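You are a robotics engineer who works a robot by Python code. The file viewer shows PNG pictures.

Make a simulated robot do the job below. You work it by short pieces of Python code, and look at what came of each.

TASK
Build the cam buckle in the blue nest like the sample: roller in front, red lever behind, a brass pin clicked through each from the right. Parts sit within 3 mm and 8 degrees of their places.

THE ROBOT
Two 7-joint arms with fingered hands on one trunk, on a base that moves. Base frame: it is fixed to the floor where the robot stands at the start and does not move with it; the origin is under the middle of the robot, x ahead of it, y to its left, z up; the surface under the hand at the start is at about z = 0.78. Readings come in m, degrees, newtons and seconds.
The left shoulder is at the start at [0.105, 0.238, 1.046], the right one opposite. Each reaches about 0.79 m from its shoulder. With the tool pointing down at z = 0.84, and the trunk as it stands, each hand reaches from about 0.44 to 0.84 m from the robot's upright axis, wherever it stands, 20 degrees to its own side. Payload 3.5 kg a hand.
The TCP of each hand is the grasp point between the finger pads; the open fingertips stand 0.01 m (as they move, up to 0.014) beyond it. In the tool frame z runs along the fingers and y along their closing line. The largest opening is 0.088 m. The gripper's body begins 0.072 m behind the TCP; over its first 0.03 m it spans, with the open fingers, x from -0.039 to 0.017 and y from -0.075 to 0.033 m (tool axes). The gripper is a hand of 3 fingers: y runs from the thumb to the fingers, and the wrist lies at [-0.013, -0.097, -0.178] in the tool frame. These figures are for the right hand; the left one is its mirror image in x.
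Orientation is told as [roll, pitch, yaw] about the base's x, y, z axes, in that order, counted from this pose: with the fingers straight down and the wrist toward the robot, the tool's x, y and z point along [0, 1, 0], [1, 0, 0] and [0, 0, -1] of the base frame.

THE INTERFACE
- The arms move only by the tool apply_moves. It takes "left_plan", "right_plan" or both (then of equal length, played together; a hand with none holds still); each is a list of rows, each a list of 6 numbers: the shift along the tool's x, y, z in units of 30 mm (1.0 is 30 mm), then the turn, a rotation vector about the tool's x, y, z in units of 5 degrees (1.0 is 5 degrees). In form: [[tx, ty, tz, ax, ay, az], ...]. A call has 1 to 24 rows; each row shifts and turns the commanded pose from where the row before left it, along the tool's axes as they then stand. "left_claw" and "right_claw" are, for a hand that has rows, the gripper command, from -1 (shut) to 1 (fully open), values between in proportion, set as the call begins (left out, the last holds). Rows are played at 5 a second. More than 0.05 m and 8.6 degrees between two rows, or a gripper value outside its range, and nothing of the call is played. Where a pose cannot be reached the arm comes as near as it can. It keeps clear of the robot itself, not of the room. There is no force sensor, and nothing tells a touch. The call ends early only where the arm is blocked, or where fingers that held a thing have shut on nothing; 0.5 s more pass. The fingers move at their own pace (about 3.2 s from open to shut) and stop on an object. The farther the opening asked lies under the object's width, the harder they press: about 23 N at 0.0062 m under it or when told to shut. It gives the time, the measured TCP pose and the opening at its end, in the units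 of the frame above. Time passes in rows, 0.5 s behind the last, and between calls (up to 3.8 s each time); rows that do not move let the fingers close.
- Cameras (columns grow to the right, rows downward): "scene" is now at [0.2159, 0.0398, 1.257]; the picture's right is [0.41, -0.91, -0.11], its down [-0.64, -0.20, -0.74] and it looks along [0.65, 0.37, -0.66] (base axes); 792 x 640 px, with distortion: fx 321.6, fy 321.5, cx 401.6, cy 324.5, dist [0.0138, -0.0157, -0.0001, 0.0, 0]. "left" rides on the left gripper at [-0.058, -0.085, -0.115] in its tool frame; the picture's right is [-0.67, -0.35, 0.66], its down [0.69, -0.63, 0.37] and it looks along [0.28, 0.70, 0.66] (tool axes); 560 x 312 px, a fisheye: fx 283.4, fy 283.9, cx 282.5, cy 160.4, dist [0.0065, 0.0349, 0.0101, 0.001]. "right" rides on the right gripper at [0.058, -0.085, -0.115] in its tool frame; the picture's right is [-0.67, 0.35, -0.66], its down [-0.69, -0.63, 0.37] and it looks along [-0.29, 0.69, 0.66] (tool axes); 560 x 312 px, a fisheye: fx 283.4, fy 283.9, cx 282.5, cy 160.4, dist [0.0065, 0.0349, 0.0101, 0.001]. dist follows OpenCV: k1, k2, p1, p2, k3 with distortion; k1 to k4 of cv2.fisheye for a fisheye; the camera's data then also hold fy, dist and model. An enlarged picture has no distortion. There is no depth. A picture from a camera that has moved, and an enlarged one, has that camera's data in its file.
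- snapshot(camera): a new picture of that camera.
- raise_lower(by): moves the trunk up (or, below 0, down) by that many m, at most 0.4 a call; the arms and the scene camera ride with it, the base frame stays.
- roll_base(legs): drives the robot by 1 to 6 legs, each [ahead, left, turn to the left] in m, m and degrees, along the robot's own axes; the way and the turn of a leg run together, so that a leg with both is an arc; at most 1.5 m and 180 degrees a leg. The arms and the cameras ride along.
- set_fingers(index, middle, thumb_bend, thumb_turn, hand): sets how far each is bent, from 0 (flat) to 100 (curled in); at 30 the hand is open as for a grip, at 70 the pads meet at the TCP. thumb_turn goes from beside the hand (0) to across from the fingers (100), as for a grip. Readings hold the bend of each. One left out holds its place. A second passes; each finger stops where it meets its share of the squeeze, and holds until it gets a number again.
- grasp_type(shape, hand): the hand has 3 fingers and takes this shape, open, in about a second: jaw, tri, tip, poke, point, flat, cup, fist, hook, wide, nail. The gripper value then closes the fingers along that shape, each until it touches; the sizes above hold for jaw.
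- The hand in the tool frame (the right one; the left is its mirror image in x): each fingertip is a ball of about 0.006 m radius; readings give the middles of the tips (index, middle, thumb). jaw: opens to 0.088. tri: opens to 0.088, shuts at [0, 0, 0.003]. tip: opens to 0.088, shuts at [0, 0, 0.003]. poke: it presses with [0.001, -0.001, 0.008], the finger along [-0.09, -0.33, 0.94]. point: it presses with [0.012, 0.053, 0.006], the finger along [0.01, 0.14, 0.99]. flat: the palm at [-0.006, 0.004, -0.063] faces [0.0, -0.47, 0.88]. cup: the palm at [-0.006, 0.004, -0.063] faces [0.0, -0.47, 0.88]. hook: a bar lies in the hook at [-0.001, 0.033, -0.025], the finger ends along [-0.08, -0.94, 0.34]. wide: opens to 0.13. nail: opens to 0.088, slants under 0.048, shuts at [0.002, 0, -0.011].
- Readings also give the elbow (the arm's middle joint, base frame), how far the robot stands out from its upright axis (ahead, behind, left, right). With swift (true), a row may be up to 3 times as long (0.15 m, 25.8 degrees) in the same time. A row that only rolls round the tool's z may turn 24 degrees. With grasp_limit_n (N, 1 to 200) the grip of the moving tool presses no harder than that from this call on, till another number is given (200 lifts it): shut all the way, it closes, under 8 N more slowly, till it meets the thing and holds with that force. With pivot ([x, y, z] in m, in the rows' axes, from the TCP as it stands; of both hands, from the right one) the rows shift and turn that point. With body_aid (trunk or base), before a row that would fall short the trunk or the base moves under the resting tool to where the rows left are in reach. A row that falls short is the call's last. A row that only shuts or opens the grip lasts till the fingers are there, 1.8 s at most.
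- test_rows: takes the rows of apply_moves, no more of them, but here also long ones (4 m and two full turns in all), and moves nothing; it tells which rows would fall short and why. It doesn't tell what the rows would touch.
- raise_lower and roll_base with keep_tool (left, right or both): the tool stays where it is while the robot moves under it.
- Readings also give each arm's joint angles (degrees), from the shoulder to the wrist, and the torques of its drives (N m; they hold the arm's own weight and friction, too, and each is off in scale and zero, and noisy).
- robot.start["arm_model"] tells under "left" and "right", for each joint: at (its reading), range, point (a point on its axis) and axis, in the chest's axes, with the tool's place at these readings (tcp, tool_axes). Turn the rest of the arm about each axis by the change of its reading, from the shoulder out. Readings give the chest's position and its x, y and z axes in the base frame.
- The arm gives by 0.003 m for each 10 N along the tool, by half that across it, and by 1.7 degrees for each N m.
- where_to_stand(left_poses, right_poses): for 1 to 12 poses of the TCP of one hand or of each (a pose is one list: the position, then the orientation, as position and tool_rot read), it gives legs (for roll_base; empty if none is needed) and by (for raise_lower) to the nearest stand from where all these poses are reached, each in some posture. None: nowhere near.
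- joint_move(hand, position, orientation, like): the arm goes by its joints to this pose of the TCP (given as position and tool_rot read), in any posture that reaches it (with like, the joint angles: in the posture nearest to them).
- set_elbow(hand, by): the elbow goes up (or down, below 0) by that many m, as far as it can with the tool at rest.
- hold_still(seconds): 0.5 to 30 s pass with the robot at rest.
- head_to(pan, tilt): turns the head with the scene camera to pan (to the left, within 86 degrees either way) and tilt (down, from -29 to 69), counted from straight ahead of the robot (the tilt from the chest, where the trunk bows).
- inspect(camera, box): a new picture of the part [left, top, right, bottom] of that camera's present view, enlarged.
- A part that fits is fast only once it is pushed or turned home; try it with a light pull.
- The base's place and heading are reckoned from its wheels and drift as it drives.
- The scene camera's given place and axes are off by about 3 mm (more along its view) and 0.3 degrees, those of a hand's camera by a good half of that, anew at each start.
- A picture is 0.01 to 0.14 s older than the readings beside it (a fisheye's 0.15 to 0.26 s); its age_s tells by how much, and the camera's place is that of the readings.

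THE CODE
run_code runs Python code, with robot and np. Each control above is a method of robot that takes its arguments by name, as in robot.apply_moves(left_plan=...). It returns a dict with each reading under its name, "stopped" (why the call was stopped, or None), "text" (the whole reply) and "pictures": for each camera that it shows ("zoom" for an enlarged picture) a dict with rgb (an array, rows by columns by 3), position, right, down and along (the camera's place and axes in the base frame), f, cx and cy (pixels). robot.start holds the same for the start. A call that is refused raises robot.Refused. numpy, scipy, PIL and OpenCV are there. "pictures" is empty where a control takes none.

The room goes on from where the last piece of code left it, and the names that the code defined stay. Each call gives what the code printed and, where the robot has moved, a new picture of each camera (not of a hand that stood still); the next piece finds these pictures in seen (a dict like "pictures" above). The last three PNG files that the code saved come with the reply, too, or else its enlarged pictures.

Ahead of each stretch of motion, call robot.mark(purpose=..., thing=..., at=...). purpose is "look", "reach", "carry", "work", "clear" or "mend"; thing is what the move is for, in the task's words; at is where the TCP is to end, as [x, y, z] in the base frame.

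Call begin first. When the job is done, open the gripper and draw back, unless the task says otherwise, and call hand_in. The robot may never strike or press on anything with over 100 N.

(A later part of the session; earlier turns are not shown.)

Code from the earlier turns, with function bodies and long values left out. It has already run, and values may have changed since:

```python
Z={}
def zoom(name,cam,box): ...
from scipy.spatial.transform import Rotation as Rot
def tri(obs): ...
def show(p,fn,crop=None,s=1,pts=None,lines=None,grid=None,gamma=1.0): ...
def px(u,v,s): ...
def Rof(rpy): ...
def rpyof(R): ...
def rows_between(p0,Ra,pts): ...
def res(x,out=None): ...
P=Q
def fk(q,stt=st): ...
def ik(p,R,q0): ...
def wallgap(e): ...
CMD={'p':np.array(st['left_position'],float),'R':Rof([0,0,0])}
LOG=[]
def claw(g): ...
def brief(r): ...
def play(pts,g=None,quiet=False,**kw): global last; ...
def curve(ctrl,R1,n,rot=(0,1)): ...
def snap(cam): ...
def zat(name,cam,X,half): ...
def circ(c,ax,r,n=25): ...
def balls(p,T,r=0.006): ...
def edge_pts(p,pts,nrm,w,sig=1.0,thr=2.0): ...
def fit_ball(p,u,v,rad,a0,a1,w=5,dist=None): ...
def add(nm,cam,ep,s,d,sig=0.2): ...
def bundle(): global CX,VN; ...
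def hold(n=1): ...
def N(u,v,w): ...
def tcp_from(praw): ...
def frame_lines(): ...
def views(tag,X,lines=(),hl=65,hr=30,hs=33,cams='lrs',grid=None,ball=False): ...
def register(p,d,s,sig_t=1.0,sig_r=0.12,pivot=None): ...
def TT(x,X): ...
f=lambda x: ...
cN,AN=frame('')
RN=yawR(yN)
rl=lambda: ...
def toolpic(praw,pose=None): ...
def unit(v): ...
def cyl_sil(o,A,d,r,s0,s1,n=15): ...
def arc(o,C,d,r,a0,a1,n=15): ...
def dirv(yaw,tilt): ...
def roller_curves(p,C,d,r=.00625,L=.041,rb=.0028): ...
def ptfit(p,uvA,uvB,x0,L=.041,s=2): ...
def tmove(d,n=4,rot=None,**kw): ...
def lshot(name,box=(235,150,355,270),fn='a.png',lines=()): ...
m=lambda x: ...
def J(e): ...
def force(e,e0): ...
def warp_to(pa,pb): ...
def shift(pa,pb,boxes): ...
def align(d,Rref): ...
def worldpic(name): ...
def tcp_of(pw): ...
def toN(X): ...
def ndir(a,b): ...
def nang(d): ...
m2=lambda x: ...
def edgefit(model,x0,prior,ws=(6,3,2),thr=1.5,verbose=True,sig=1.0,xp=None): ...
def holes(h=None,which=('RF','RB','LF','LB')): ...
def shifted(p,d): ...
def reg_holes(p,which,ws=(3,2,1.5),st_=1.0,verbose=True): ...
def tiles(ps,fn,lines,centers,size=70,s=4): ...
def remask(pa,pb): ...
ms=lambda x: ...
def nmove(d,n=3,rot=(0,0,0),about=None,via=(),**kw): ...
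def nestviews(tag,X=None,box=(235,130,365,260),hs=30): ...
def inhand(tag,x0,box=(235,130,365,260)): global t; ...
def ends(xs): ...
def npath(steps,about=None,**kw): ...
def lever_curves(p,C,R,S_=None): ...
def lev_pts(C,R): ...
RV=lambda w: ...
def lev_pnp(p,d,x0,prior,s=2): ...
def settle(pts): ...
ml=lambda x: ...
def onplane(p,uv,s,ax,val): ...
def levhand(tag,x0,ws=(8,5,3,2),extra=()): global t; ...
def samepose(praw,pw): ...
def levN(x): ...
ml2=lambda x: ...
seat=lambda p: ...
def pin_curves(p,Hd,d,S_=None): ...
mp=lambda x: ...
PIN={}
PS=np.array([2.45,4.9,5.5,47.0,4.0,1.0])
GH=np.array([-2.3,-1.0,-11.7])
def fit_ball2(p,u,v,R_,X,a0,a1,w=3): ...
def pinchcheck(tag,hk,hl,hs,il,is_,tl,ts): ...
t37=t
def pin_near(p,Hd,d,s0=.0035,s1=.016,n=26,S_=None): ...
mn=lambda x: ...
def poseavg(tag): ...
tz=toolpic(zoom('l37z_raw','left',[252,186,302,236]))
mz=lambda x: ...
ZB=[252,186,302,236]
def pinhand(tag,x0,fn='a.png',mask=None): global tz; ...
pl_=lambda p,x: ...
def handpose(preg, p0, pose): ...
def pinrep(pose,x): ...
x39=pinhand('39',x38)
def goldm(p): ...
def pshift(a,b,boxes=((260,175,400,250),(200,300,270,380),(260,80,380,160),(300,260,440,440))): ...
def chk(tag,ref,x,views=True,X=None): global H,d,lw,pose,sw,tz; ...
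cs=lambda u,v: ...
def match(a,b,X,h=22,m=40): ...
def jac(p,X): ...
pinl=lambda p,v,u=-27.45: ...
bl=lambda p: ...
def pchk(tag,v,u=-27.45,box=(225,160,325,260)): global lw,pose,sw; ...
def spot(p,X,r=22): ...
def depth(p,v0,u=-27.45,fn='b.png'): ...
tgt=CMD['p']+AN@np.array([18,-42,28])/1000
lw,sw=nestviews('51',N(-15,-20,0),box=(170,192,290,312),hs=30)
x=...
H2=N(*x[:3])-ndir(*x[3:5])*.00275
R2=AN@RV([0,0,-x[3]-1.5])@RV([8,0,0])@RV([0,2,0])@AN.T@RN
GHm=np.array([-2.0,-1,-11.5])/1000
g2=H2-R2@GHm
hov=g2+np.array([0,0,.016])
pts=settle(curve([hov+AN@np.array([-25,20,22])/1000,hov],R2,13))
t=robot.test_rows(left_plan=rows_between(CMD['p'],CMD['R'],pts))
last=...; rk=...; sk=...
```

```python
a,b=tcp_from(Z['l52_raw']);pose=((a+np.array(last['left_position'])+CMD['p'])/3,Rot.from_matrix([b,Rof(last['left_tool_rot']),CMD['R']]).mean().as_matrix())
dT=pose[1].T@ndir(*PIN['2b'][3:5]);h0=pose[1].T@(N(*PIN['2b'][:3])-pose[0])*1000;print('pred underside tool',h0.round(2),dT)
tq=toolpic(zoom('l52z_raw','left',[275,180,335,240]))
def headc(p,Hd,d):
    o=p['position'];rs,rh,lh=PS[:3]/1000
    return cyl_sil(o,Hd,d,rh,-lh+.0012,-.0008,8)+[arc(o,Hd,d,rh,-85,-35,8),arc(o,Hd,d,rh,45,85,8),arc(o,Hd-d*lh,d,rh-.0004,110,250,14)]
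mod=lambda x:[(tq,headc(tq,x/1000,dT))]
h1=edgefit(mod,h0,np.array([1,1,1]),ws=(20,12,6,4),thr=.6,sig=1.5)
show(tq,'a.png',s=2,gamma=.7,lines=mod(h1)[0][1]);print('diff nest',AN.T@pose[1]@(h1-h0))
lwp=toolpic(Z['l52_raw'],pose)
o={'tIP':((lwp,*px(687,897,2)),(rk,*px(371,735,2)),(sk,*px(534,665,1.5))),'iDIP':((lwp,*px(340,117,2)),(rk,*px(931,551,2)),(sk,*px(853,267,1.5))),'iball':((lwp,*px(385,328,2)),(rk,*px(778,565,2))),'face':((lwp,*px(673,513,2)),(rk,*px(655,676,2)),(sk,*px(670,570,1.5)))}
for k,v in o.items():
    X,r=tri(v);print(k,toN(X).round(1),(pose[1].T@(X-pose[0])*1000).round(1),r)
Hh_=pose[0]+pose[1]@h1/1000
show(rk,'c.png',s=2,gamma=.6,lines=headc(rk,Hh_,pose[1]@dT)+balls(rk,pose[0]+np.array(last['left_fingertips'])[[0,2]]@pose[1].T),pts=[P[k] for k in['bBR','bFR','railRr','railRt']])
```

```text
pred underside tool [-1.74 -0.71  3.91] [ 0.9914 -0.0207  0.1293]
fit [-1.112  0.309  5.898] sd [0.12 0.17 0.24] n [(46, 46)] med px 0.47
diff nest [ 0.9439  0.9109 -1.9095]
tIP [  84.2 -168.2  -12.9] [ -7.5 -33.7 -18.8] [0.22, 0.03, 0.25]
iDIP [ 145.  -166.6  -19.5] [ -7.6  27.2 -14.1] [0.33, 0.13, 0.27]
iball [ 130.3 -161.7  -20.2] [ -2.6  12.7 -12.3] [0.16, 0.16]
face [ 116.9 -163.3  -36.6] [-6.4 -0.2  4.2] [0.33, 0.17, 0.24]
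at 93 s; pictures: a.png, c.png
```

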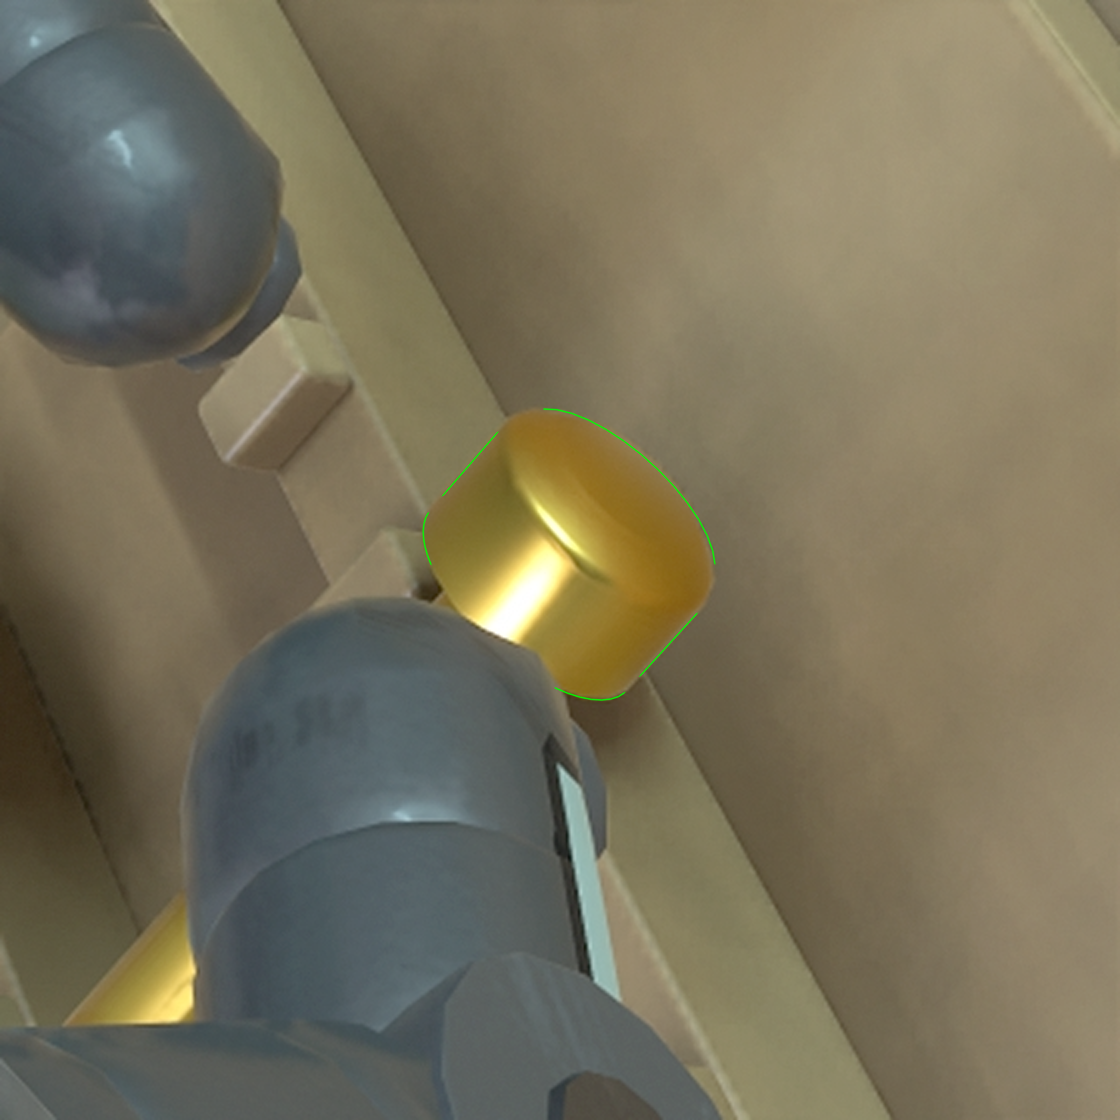

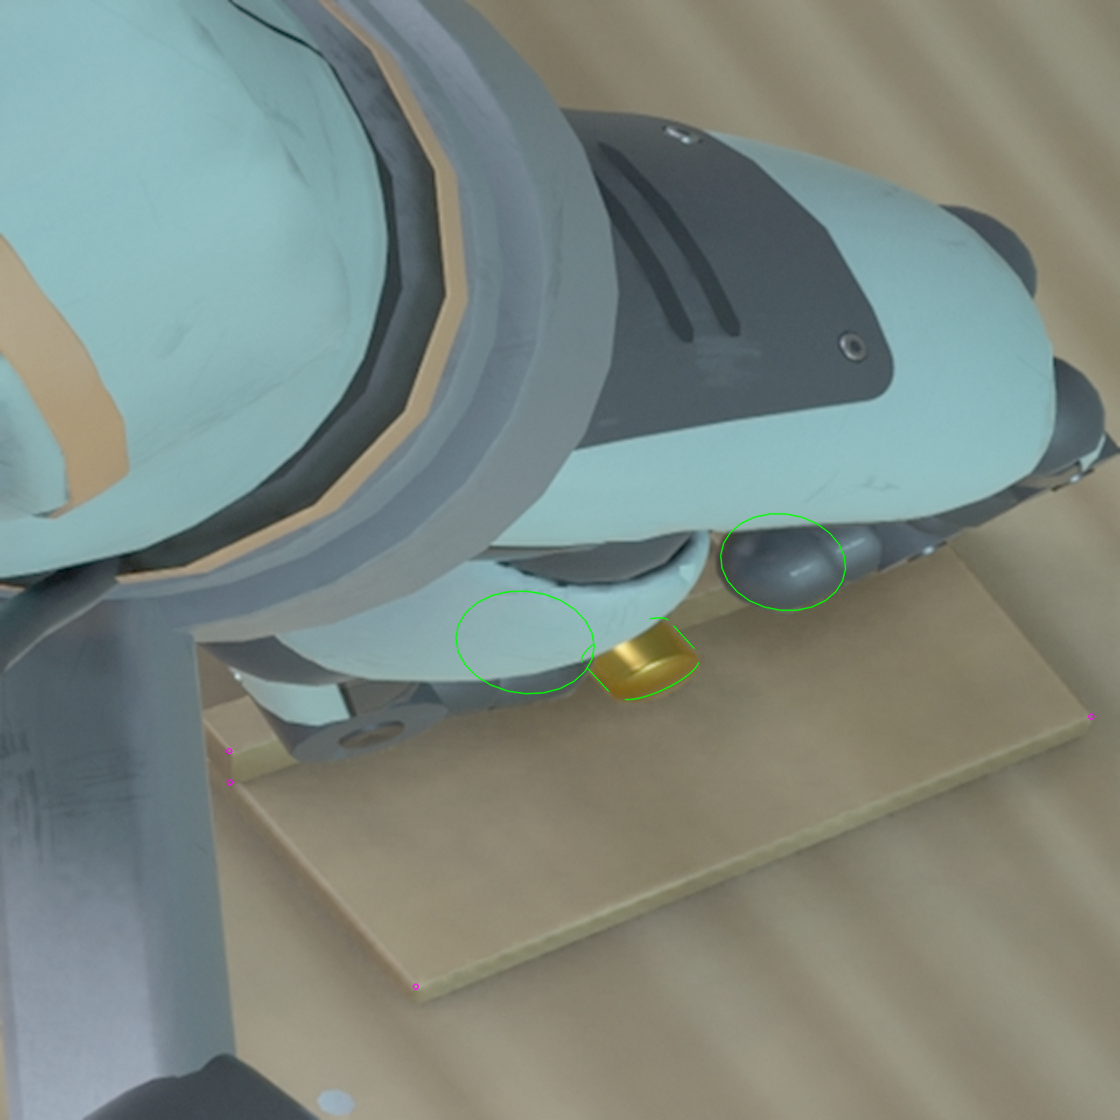

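```python
e0=last
dd=AN.T@CMD['R']@(np.array([-1.1,.1,5.6])-np.array([1.05,-1.0,-11.5]));print(dd)
play(settle(curve([CMD['p']+AN@dd/1000],CMD['R'],5)))
print('F',(AN.T@force(last,e0)[:3]).round(1))
tq=toolpic(zoom('l53z_raw','left',ZB));Z['tz53']=tq
h2=edgefit(mod,[1.05,-1,-11.5],np.array([1,1,1]),ws=(20,12,6,4),thr=.6,sig=1.5)
show(tq,'a.png',s=2,gamma=.7,lines=mod(h2)[0][1]+pin_curves(tq,h2/1000,dT)[:2])
```

```text
[  0.5      0.2596 -17.2605]
stopped None t 94.7 pos [0.6939, 0.0969, 0.7873] rot [8.0, 1.9, -11.4] gap 0.0149 bend [72.0, 93.0, 50.0, 100.0]
 cmd [0.6941 0.0963 0.7872] [  8.     1.98 -11.42] err mm [-0.2  0.6  0.1]
 tips [[-0.0021, 0.0142, -0.0103], [0.0069, -0.0031, -0.0397], [-0.0015, -0.0137, -0.0111]] elbow [0.4304, 0.3295, 0.919] wall 0.197
 q [62.6, 45.5, -43.0, 103.1, 66.0, -99.9, 73.5] tau [10.43, 4.49, 7.32, 2.19, -0.35, 0.19, 0.04] chest [0.1494, -0.0604, 1.0524] base [0.0954, -0.061, 0.0]
F [-0.1 -0.1  0.1]
fit [ 1.476 -0.425 -9.202] sd [0.17 0.27 0.32] n [(37, 46)] med px 0.67
at 95 s; pictures: scene, left, a.png
```

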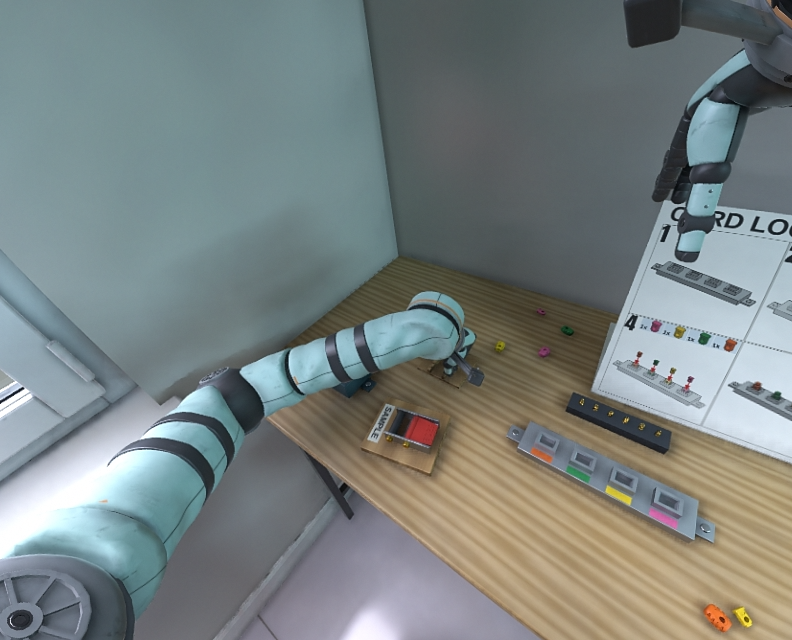

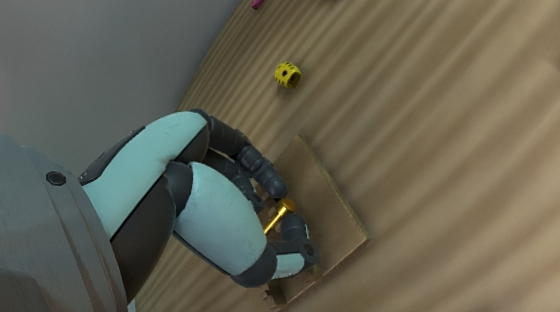

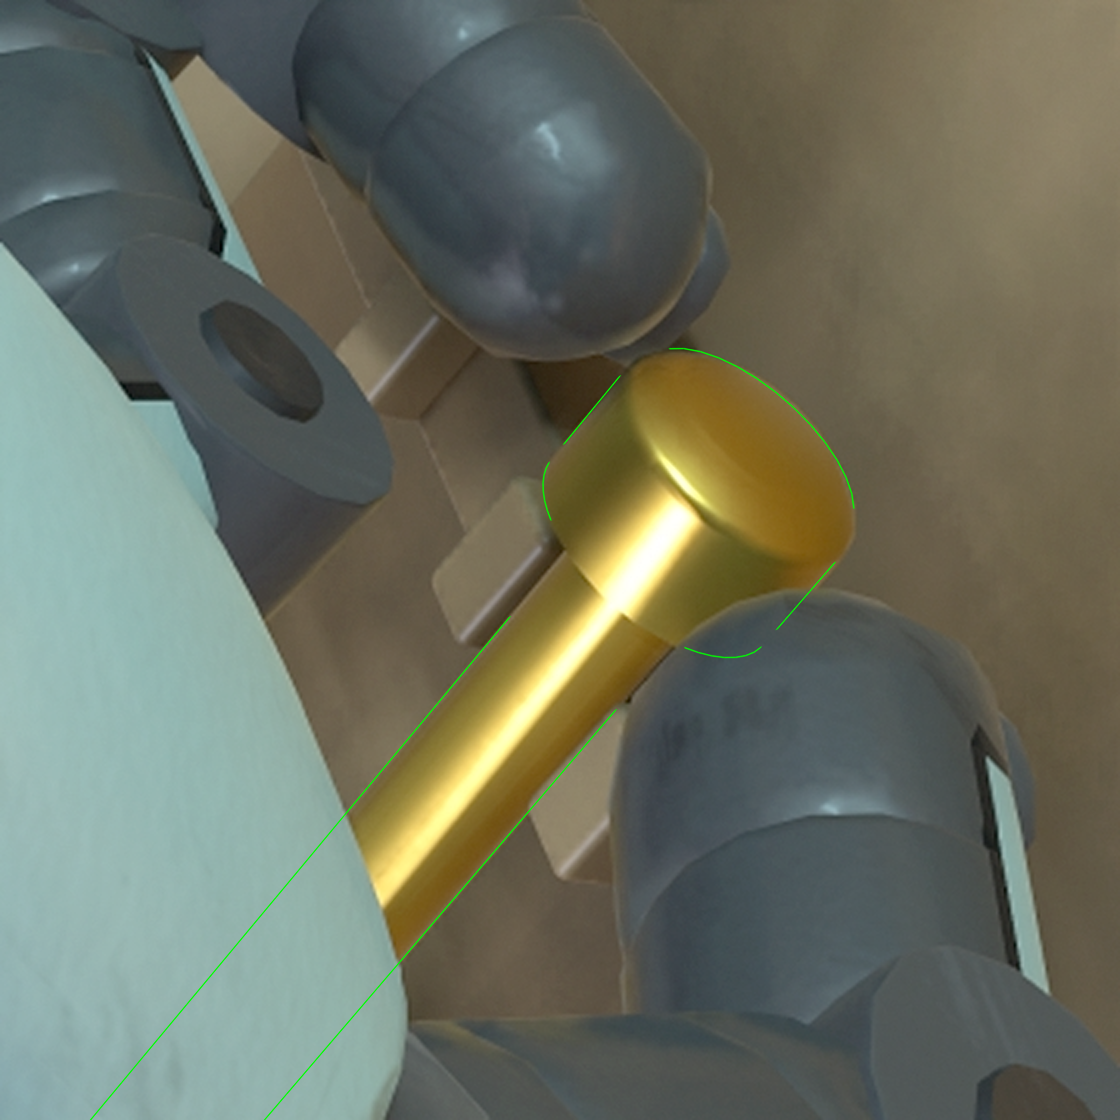

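```python
npath([(0,0,-1.7)]*5,g=0,grasp_limit_n=6)
print('F',(AN.T@force(last,e0)[:3]).round(1))
tq=toolpic(zoom('l54z_raw','left',ZB));Z['tz54']=tq
show(tq,'a.png',s=2,gamma=.7,lines=pin_curves(tq,x39[:3]/1000,dirv(*x39[3:5])))
```

```text
stopped None t 95.9 pos [0.6957, 0.0971, 0.786] rot [8.1, 1.8, -11.4] gap 0.007 bend [74.0, 96.0, 50.0, 100.0]
 cmd [0.6941 0.0963 0.7855] [  8.     1.98 -11.42] err mm [1.6 0.8 0.5]
 tips [[-0.0032, 0.0077, -0.0108], [0.007, -0.0029, -0.0426], [-0.0021, -0.0103, -0.012]] elbow [0.43, 0.3301, 0.9177] wall 0.196
 q [62.3, 45.5, -43.0, 103.0, 65.6, -99.5, 73.4] tau [10.39, 5.08, 7.35, 1.98, -0.36, 0.19, 0.0] chest [0.1493, -0.0604, 1.0524] base [0.0954, -0.061, 0.0]
F [-0.1  0.2 -0. ]
at 96 s; pictures: scene, left, a.png
```

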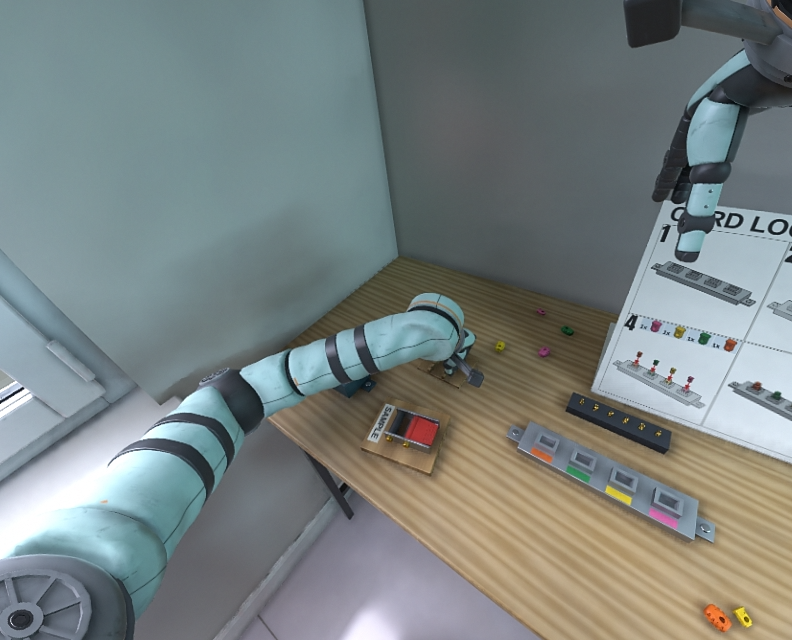

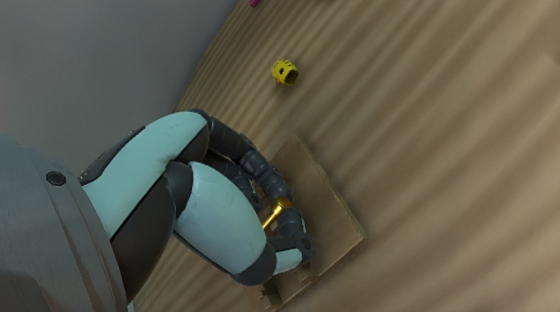

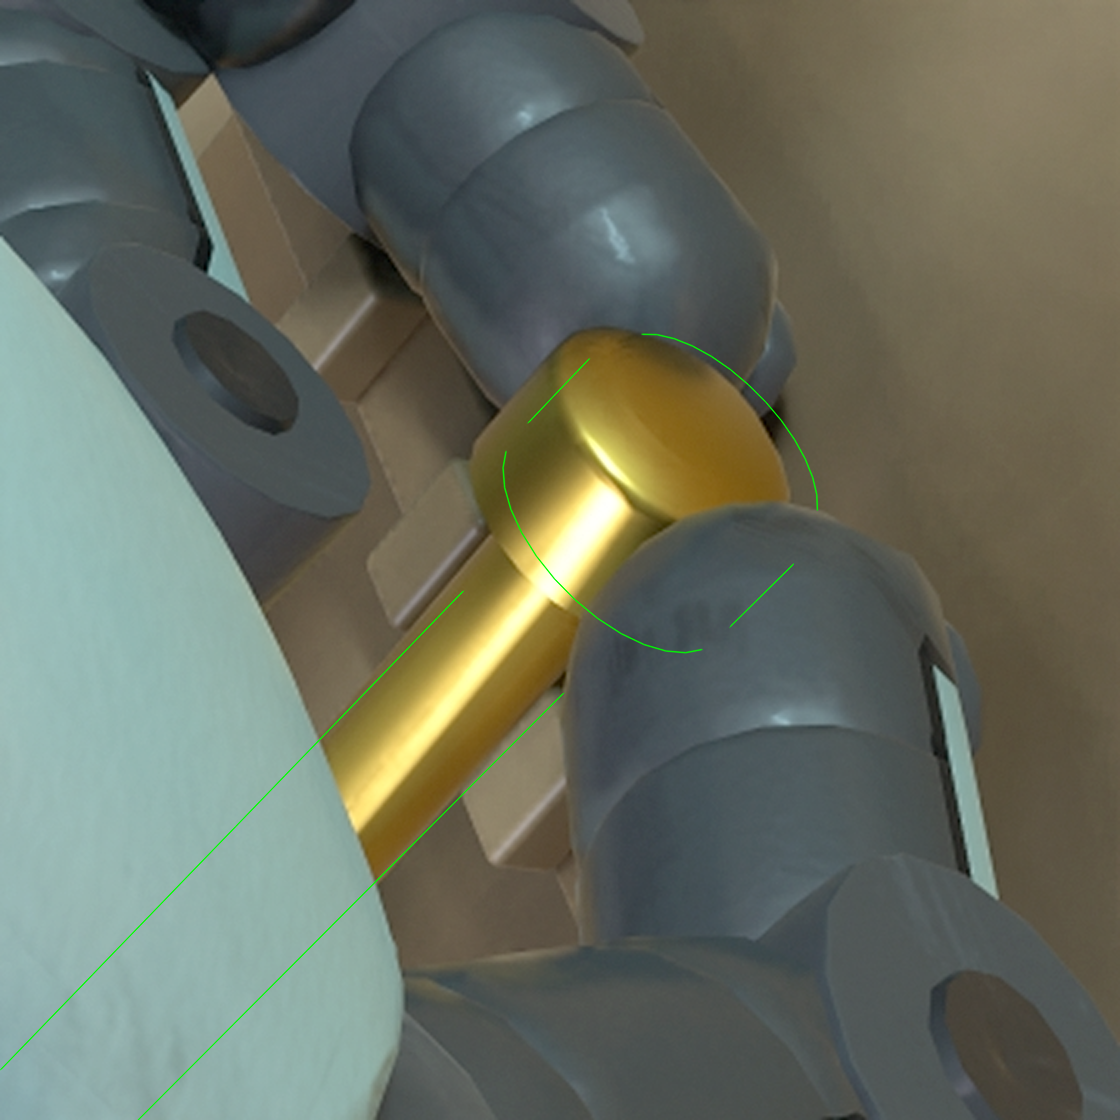

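```python
Hd2=N(.6,-80,-9.5)
robot.mark(purpose='carry',thing='brass pin',at=[float(a) for a in Hd2-CMD['R']@x39[:3]/1000])
npath([(0,0,0),(0,0,.5),(0,0,2),(0,0,5),(0,0,9),(0,0,12),(0,0,13),(0,0,13)])
x55=pinhand('55',np.array([1.4,-1,-13,0,10]))
sk=zat('s55k','scene',N(117,-145,-24),18);rk=zat('r55k','right',N(117,-150,-24),30)
a,b=tcp_from(Z['l55z_raw']);pose=((a+np.array(last['left_position'])+CMD['p'])/3,Rot.from_matrix([b,Rof(last['left_tool_rot']),CMD['R']]).mean().as_matrix())
H,d=pinrep(pose,x55)
show(sk,'b.png',s=1.5,gamma=.6,lines=pin_curves(sk,H,d));show(rk,'c.png',s=2,gamma=.6,lines=pin_curves(rk,H,d))
```

```text
stopped None t 97.9 pos [0.6953, 0.0966, 0.7979] rot [8.0, 1.8, -11.4] gap 0.007 bend [74.0, 97.0, 50.0, 100.0]
 cmd [0.6941 0.0963 0.7985] [  8.     1.98 -11.42] err mm [ 1.2  0.3 -0.6]
 tips [[-0.0032, 0.0077, -0.0108], [0.0075, -0.0025, -0.0452], [-0.0021, -0.0103, -0.012]] elbow [0.4314, 0.3305, 0.9246] wall 0.196
 q [63.5, 45.9, -42.4, 103.6, 67.8, -101.4, 74.1] tau [11.09, 4.41, 7.14, 1.79, -0.39, 0.15, 0.02] chest [0.1493, -0.0603, 1.0524] base [0.0954, -0.061, 0.0]
fit [  1.27   -1.448 -13.37    0.287  13.521] sd [0.13 0.21 0.24 0.28 0.32] n [(68, 110)] med px 0.22
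head [ 117.13 -157.68  -23.91] tip [ 116.45 -110.9   -28.43] ang [-0.83 -5.52]
at 98 s; pictures: scene, left, a.png, b.png, c.png
```

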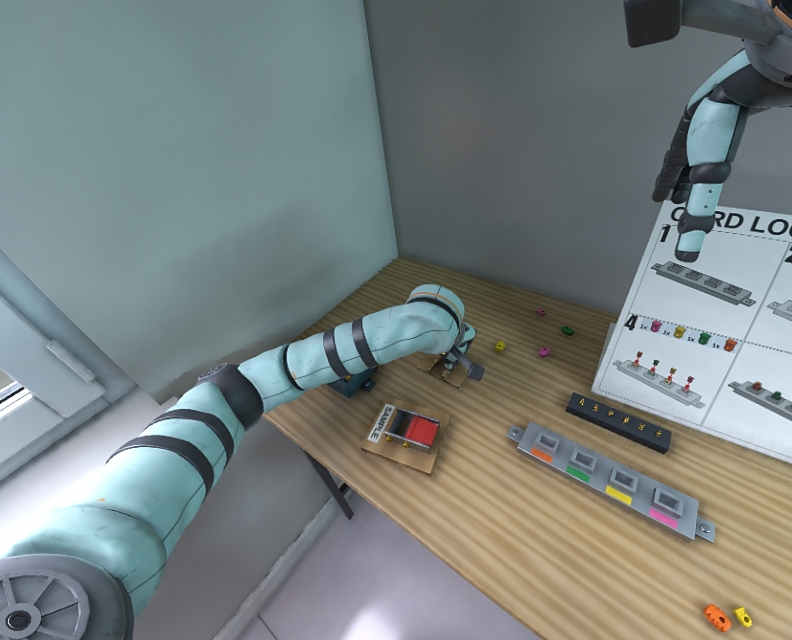

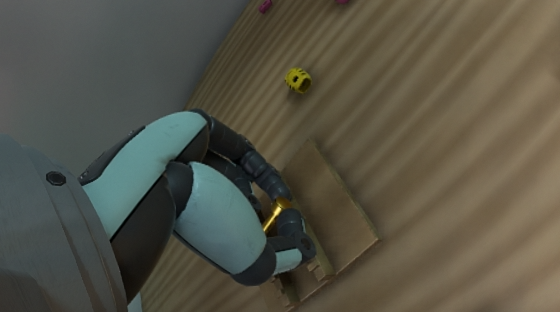

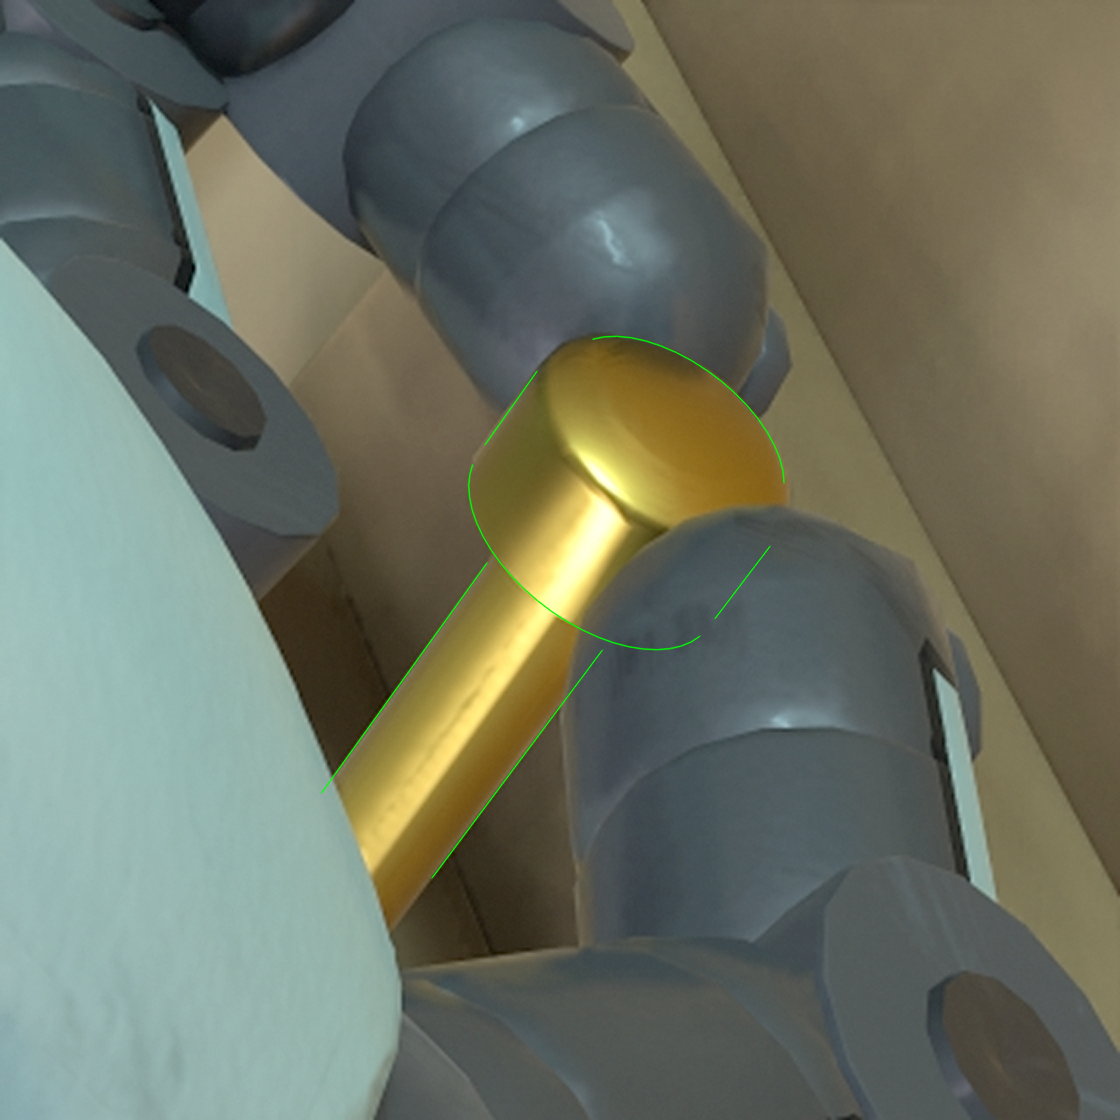

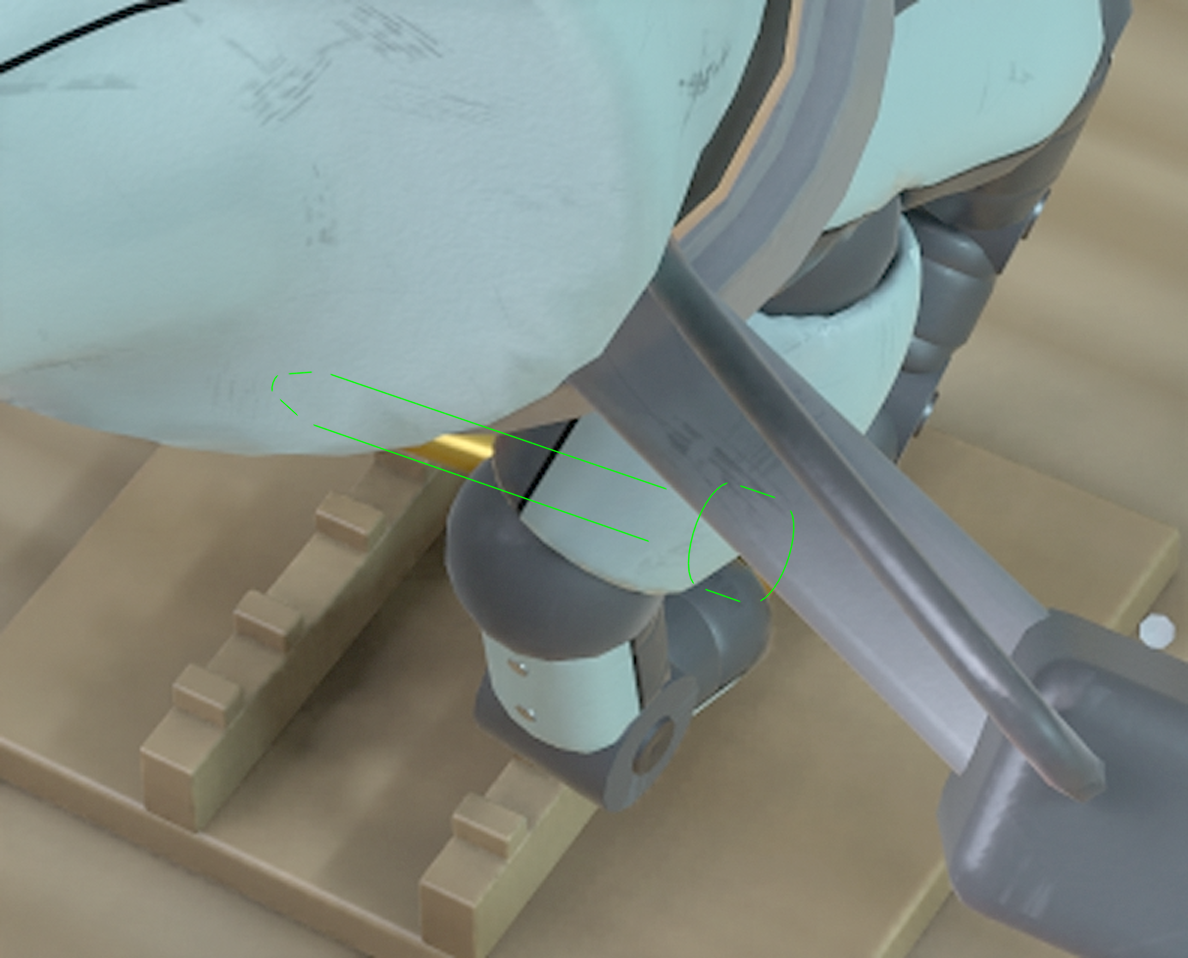

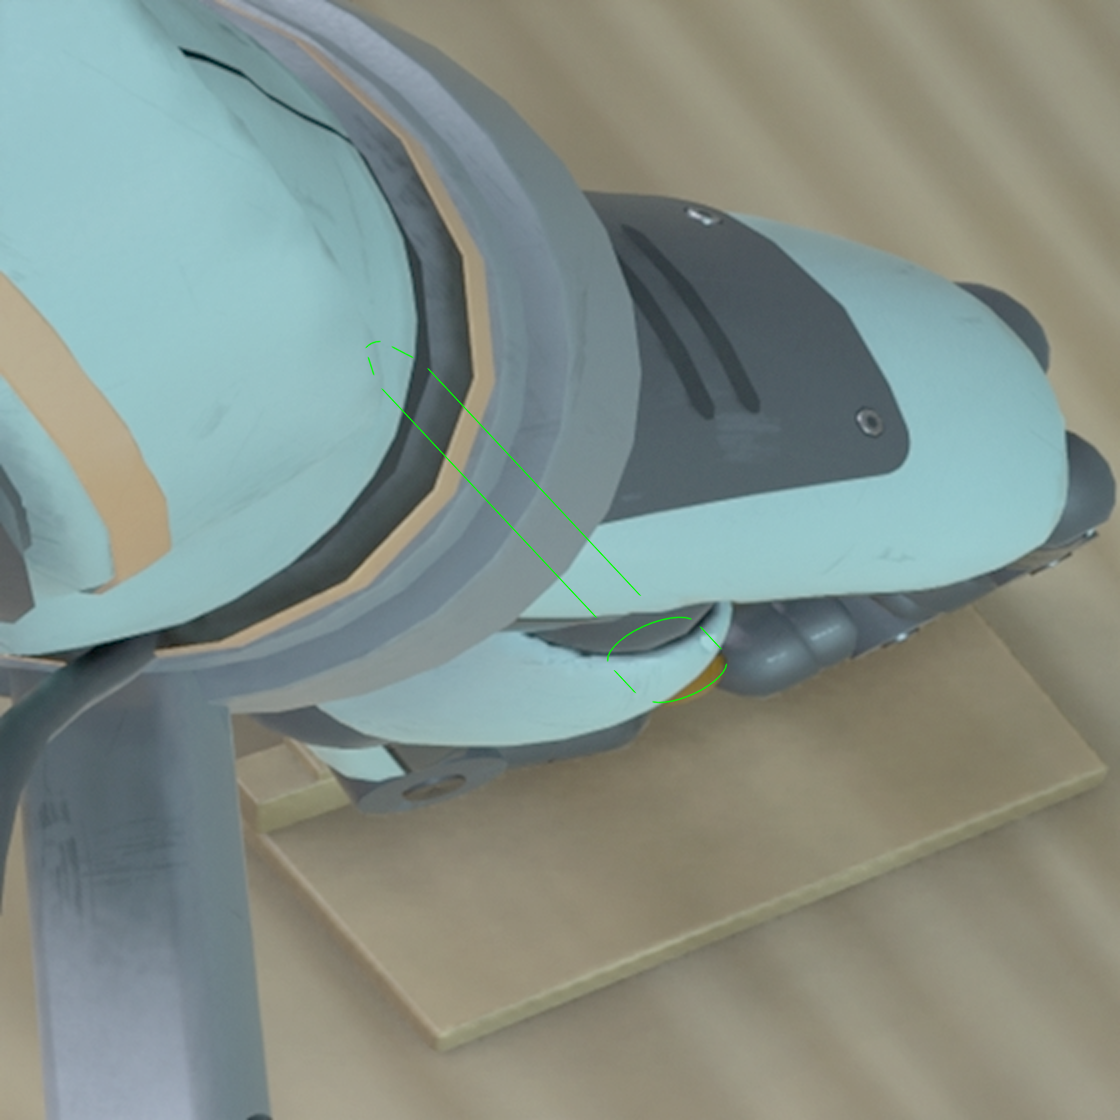

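```python
R3=align(dirv(0,14.6),RN@RV([-2,0,0]));print(rpyof(R3),nang(R3@dirv(0,14.6)))
tgt=N(.6,-81,-9.3)-R3@x55[:3]/1000
pts=settle(curve([CMD['p']+AN@np.array([-30,10,16])/1000,tgt+AN@np.array([12,-22,1])/1000,tgt],R3,13))
t=robot.test_rows(left_plan=rows_between(CMD['p'],CMD['R'],pts));print(t['text'][:60])
if 'every row is in reach' in t['text']:
    play(pts);e0=last
    x56=pinhand('56',x55);pshift(Z['tz55'],Z['tz56'])
    lw,sw=nestviews('56',N(-5,-45,0),box=(170,100,380,310),hs=36);pose=tcp_of(lw);H,d=pinrep(pose,x56)
    show(lw,'b.png',s=2,gamma=.7,lines=frame_lines()+pin_curves(lw,H,d))
    show(sw,'c.png',s=1.5,gamma=.7,lines=frame_lines()+pin_curves(sw,H,d))
```

```text
[ 14.6     -2.     -12.2618] [ 0. -0.]
every row is in reach
left fingertips at the last pose, as n
stopped None t 101.1 pos [0.5978, 0.1997, 0.8121] rot [14.5, -2.2, -12.1] gap 0.007 bend [74.0, 97.0, 50.0, 100.0]
 cmd [0.5984 0.1978 0.8128] [ 14.6   -2.   -12.26] err mm [-0.6  1.9 -0.7]
 tips [[-0.0032, 0.0077, -0.0108], [0.0075, -0.0025, -0.0452], [-0.0021, -0.0103, -0.012]] elbow [0.3363, 0.4308, 0.9596] wall 0.119
 q [45.5, 69.5, -34.4, 131.4, 65.9, -98.9, 77.8] tau [7.46, 7.28, 7.26, 0.92, -0.35, 0.18, -0.01] chest [0.1478, -0.0595, 1.0543] base [0.0954, -0.061, 0.0]
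fit [  1.9    -0.416 -12.123   1.82   14.983] sd [0.14 0.22 0.25 0.33 0.37] n [(65, 110)] med px 0.24
shift px (15 px = 1 mm) head, shaft, index, thumb [(-3, -3, 0.93), (-26, 37, 0.99), (-6, -1, 0.56), (0, 0, 0.94)]
head [  1.2  -79.05 -10.66] tip [  2.46 -32.07 -10.98] ang [ 1.55 -0.4 ]
at 101 s; pictures: scene, left, a.png, b.png, c.png
```

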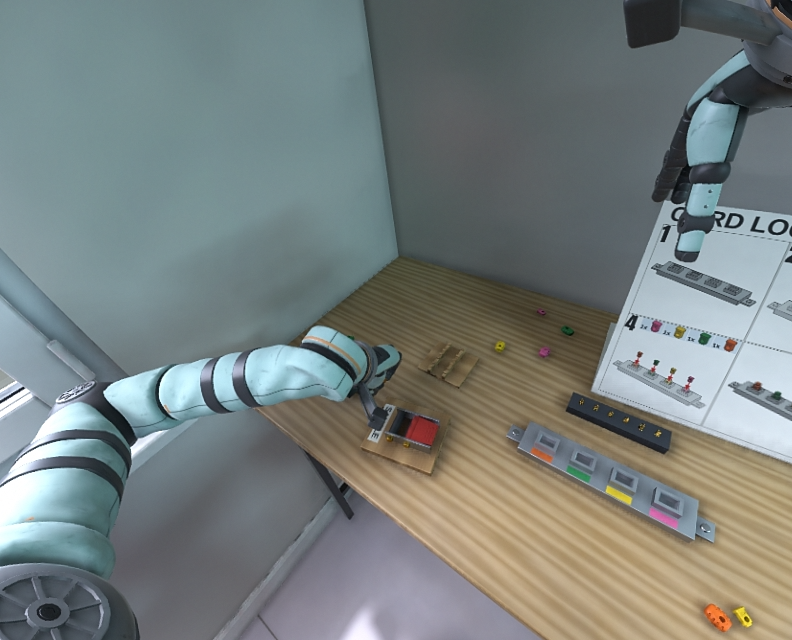

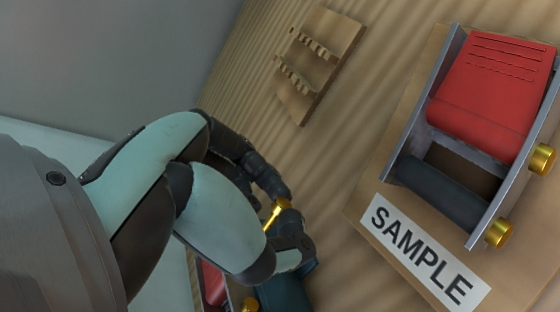

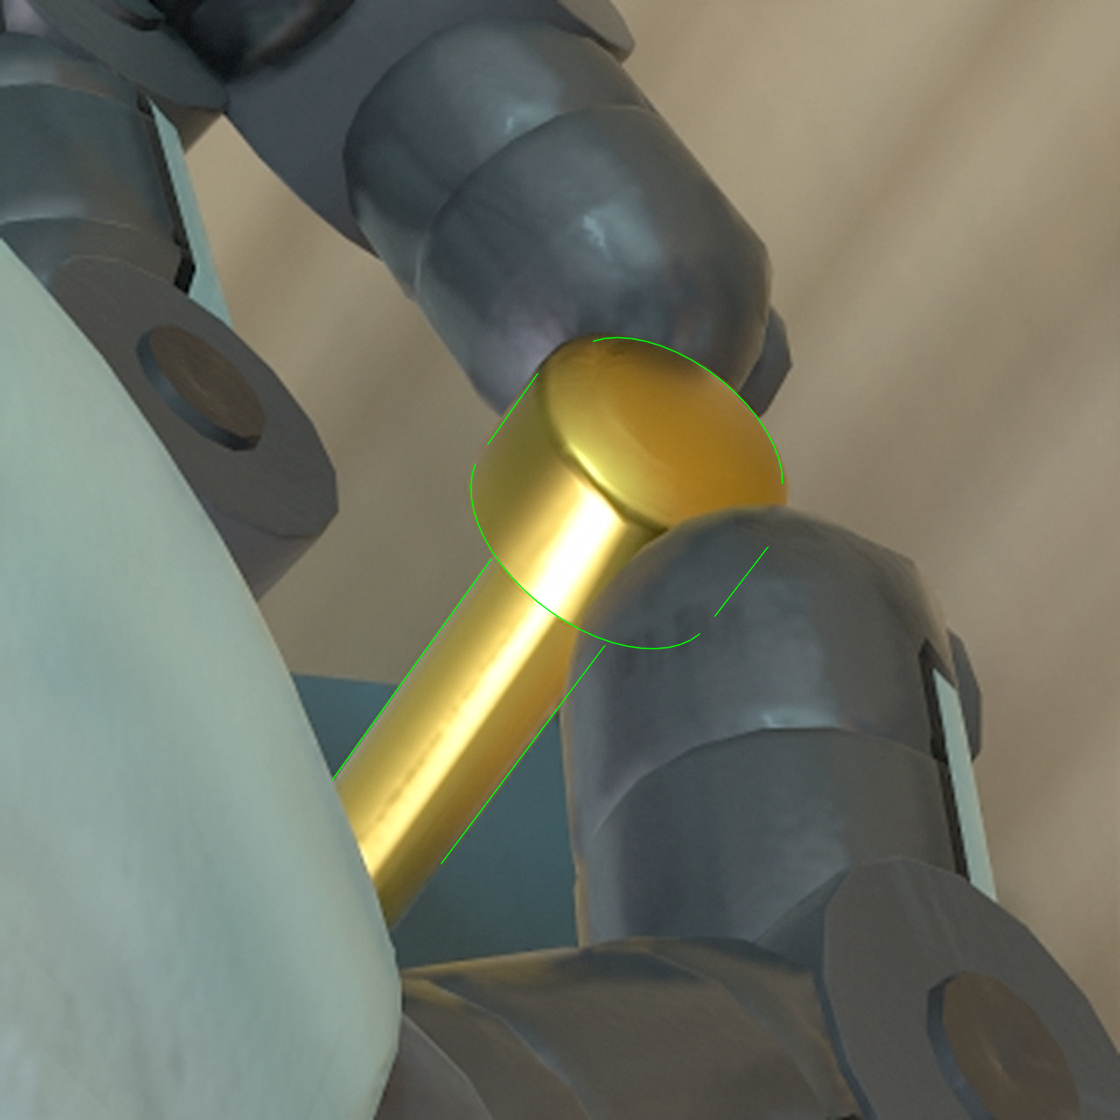

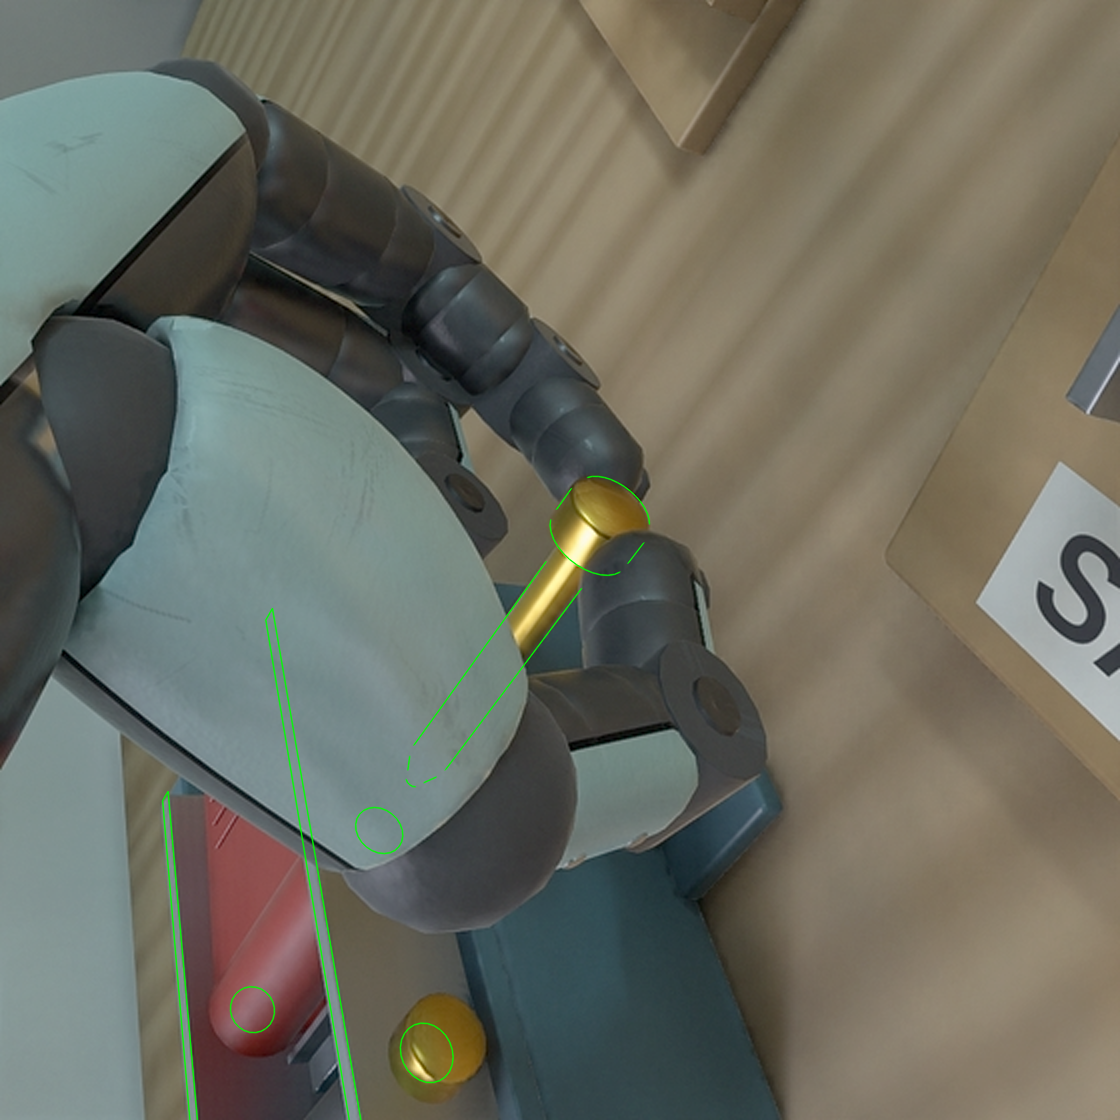

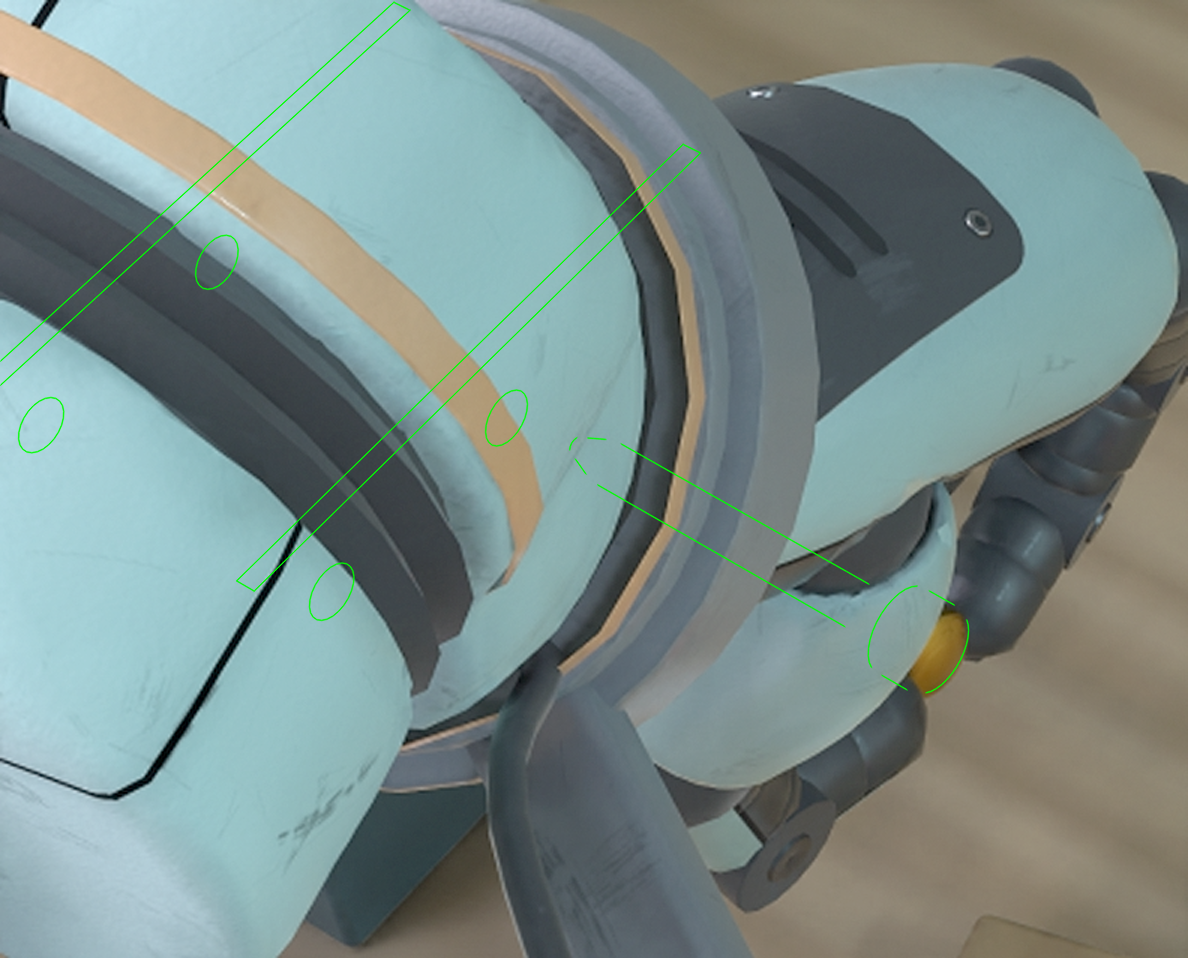

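```python
def fitfix(tag,x0,prior,fn=None):
    global tz
    tz=Z['tz'+tag]
    if 'mask' not in tz: tz['mask']=remask(t37,tz)
    x=edgefit(mz,x0,np.array(prior),ws=(9,6,4,3),thr=.4,sig=1.2)
    if fn: show(tz,fn,s=3,crop=(120,130,450,490),gamma=.6,lines=mz(x)[0][1]+[circ(x[:3]/1000-dirv(*x[3:5])*(PS[2]-.15)/1000,dirv(*x[3:5]),(PS[1]-.15)/1000)])
    return x
print(PS)
xa=fitfix('54',[1.3,-1,-13,1,7.4],[1,1,1,4,.2],'a.png')
xb=fitfix('55',[*x55[:3],xa[3],13.5],[1,1,1,.2,4],'b.png')
xc=fitfix('55',x55,[1,1,1,4,4]);xd=fitfix('56',x55,[1,1,1,4,4])
la=toolpic(zoom('l56a_raw','left',[180,222,270,312]),pose);show(la,'c.png',s=2,gamma=.6,lines=frame_lines()+headc(la,N(-27.45,-23.8,-9.5),ndir(0,0))+seat(la))
```

```text
[ 2.5258  4.973   5.5127 47.      4.      1.    ]
fit [  0.481  -2.332 -14.869   0.207   7.64 ] sd [0.14 0.23 0.26 0.25 0.36] n [(64, 110)] med px 0.25
fit [  1.301  -1.392 -13.32    0.263  13.554] sd [0.11 0.18 0.2  0.17 0.22] n [(68, 110)] med px 0.02
fit [  1.326  -1.343 -13.268   0.372  13.69 ] sd [0.12 0.19 0.22 0.28 0.31] n [(68, 110)] med px 0.03
fit [  1.718  -0.669 -12.461   1.55   14.895] sd [0.14 0.22 0.25 0.33 0.36] n [(67, 110)] med px 0.24
at 101 s; pictures: a.png, b.png, c.png
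```

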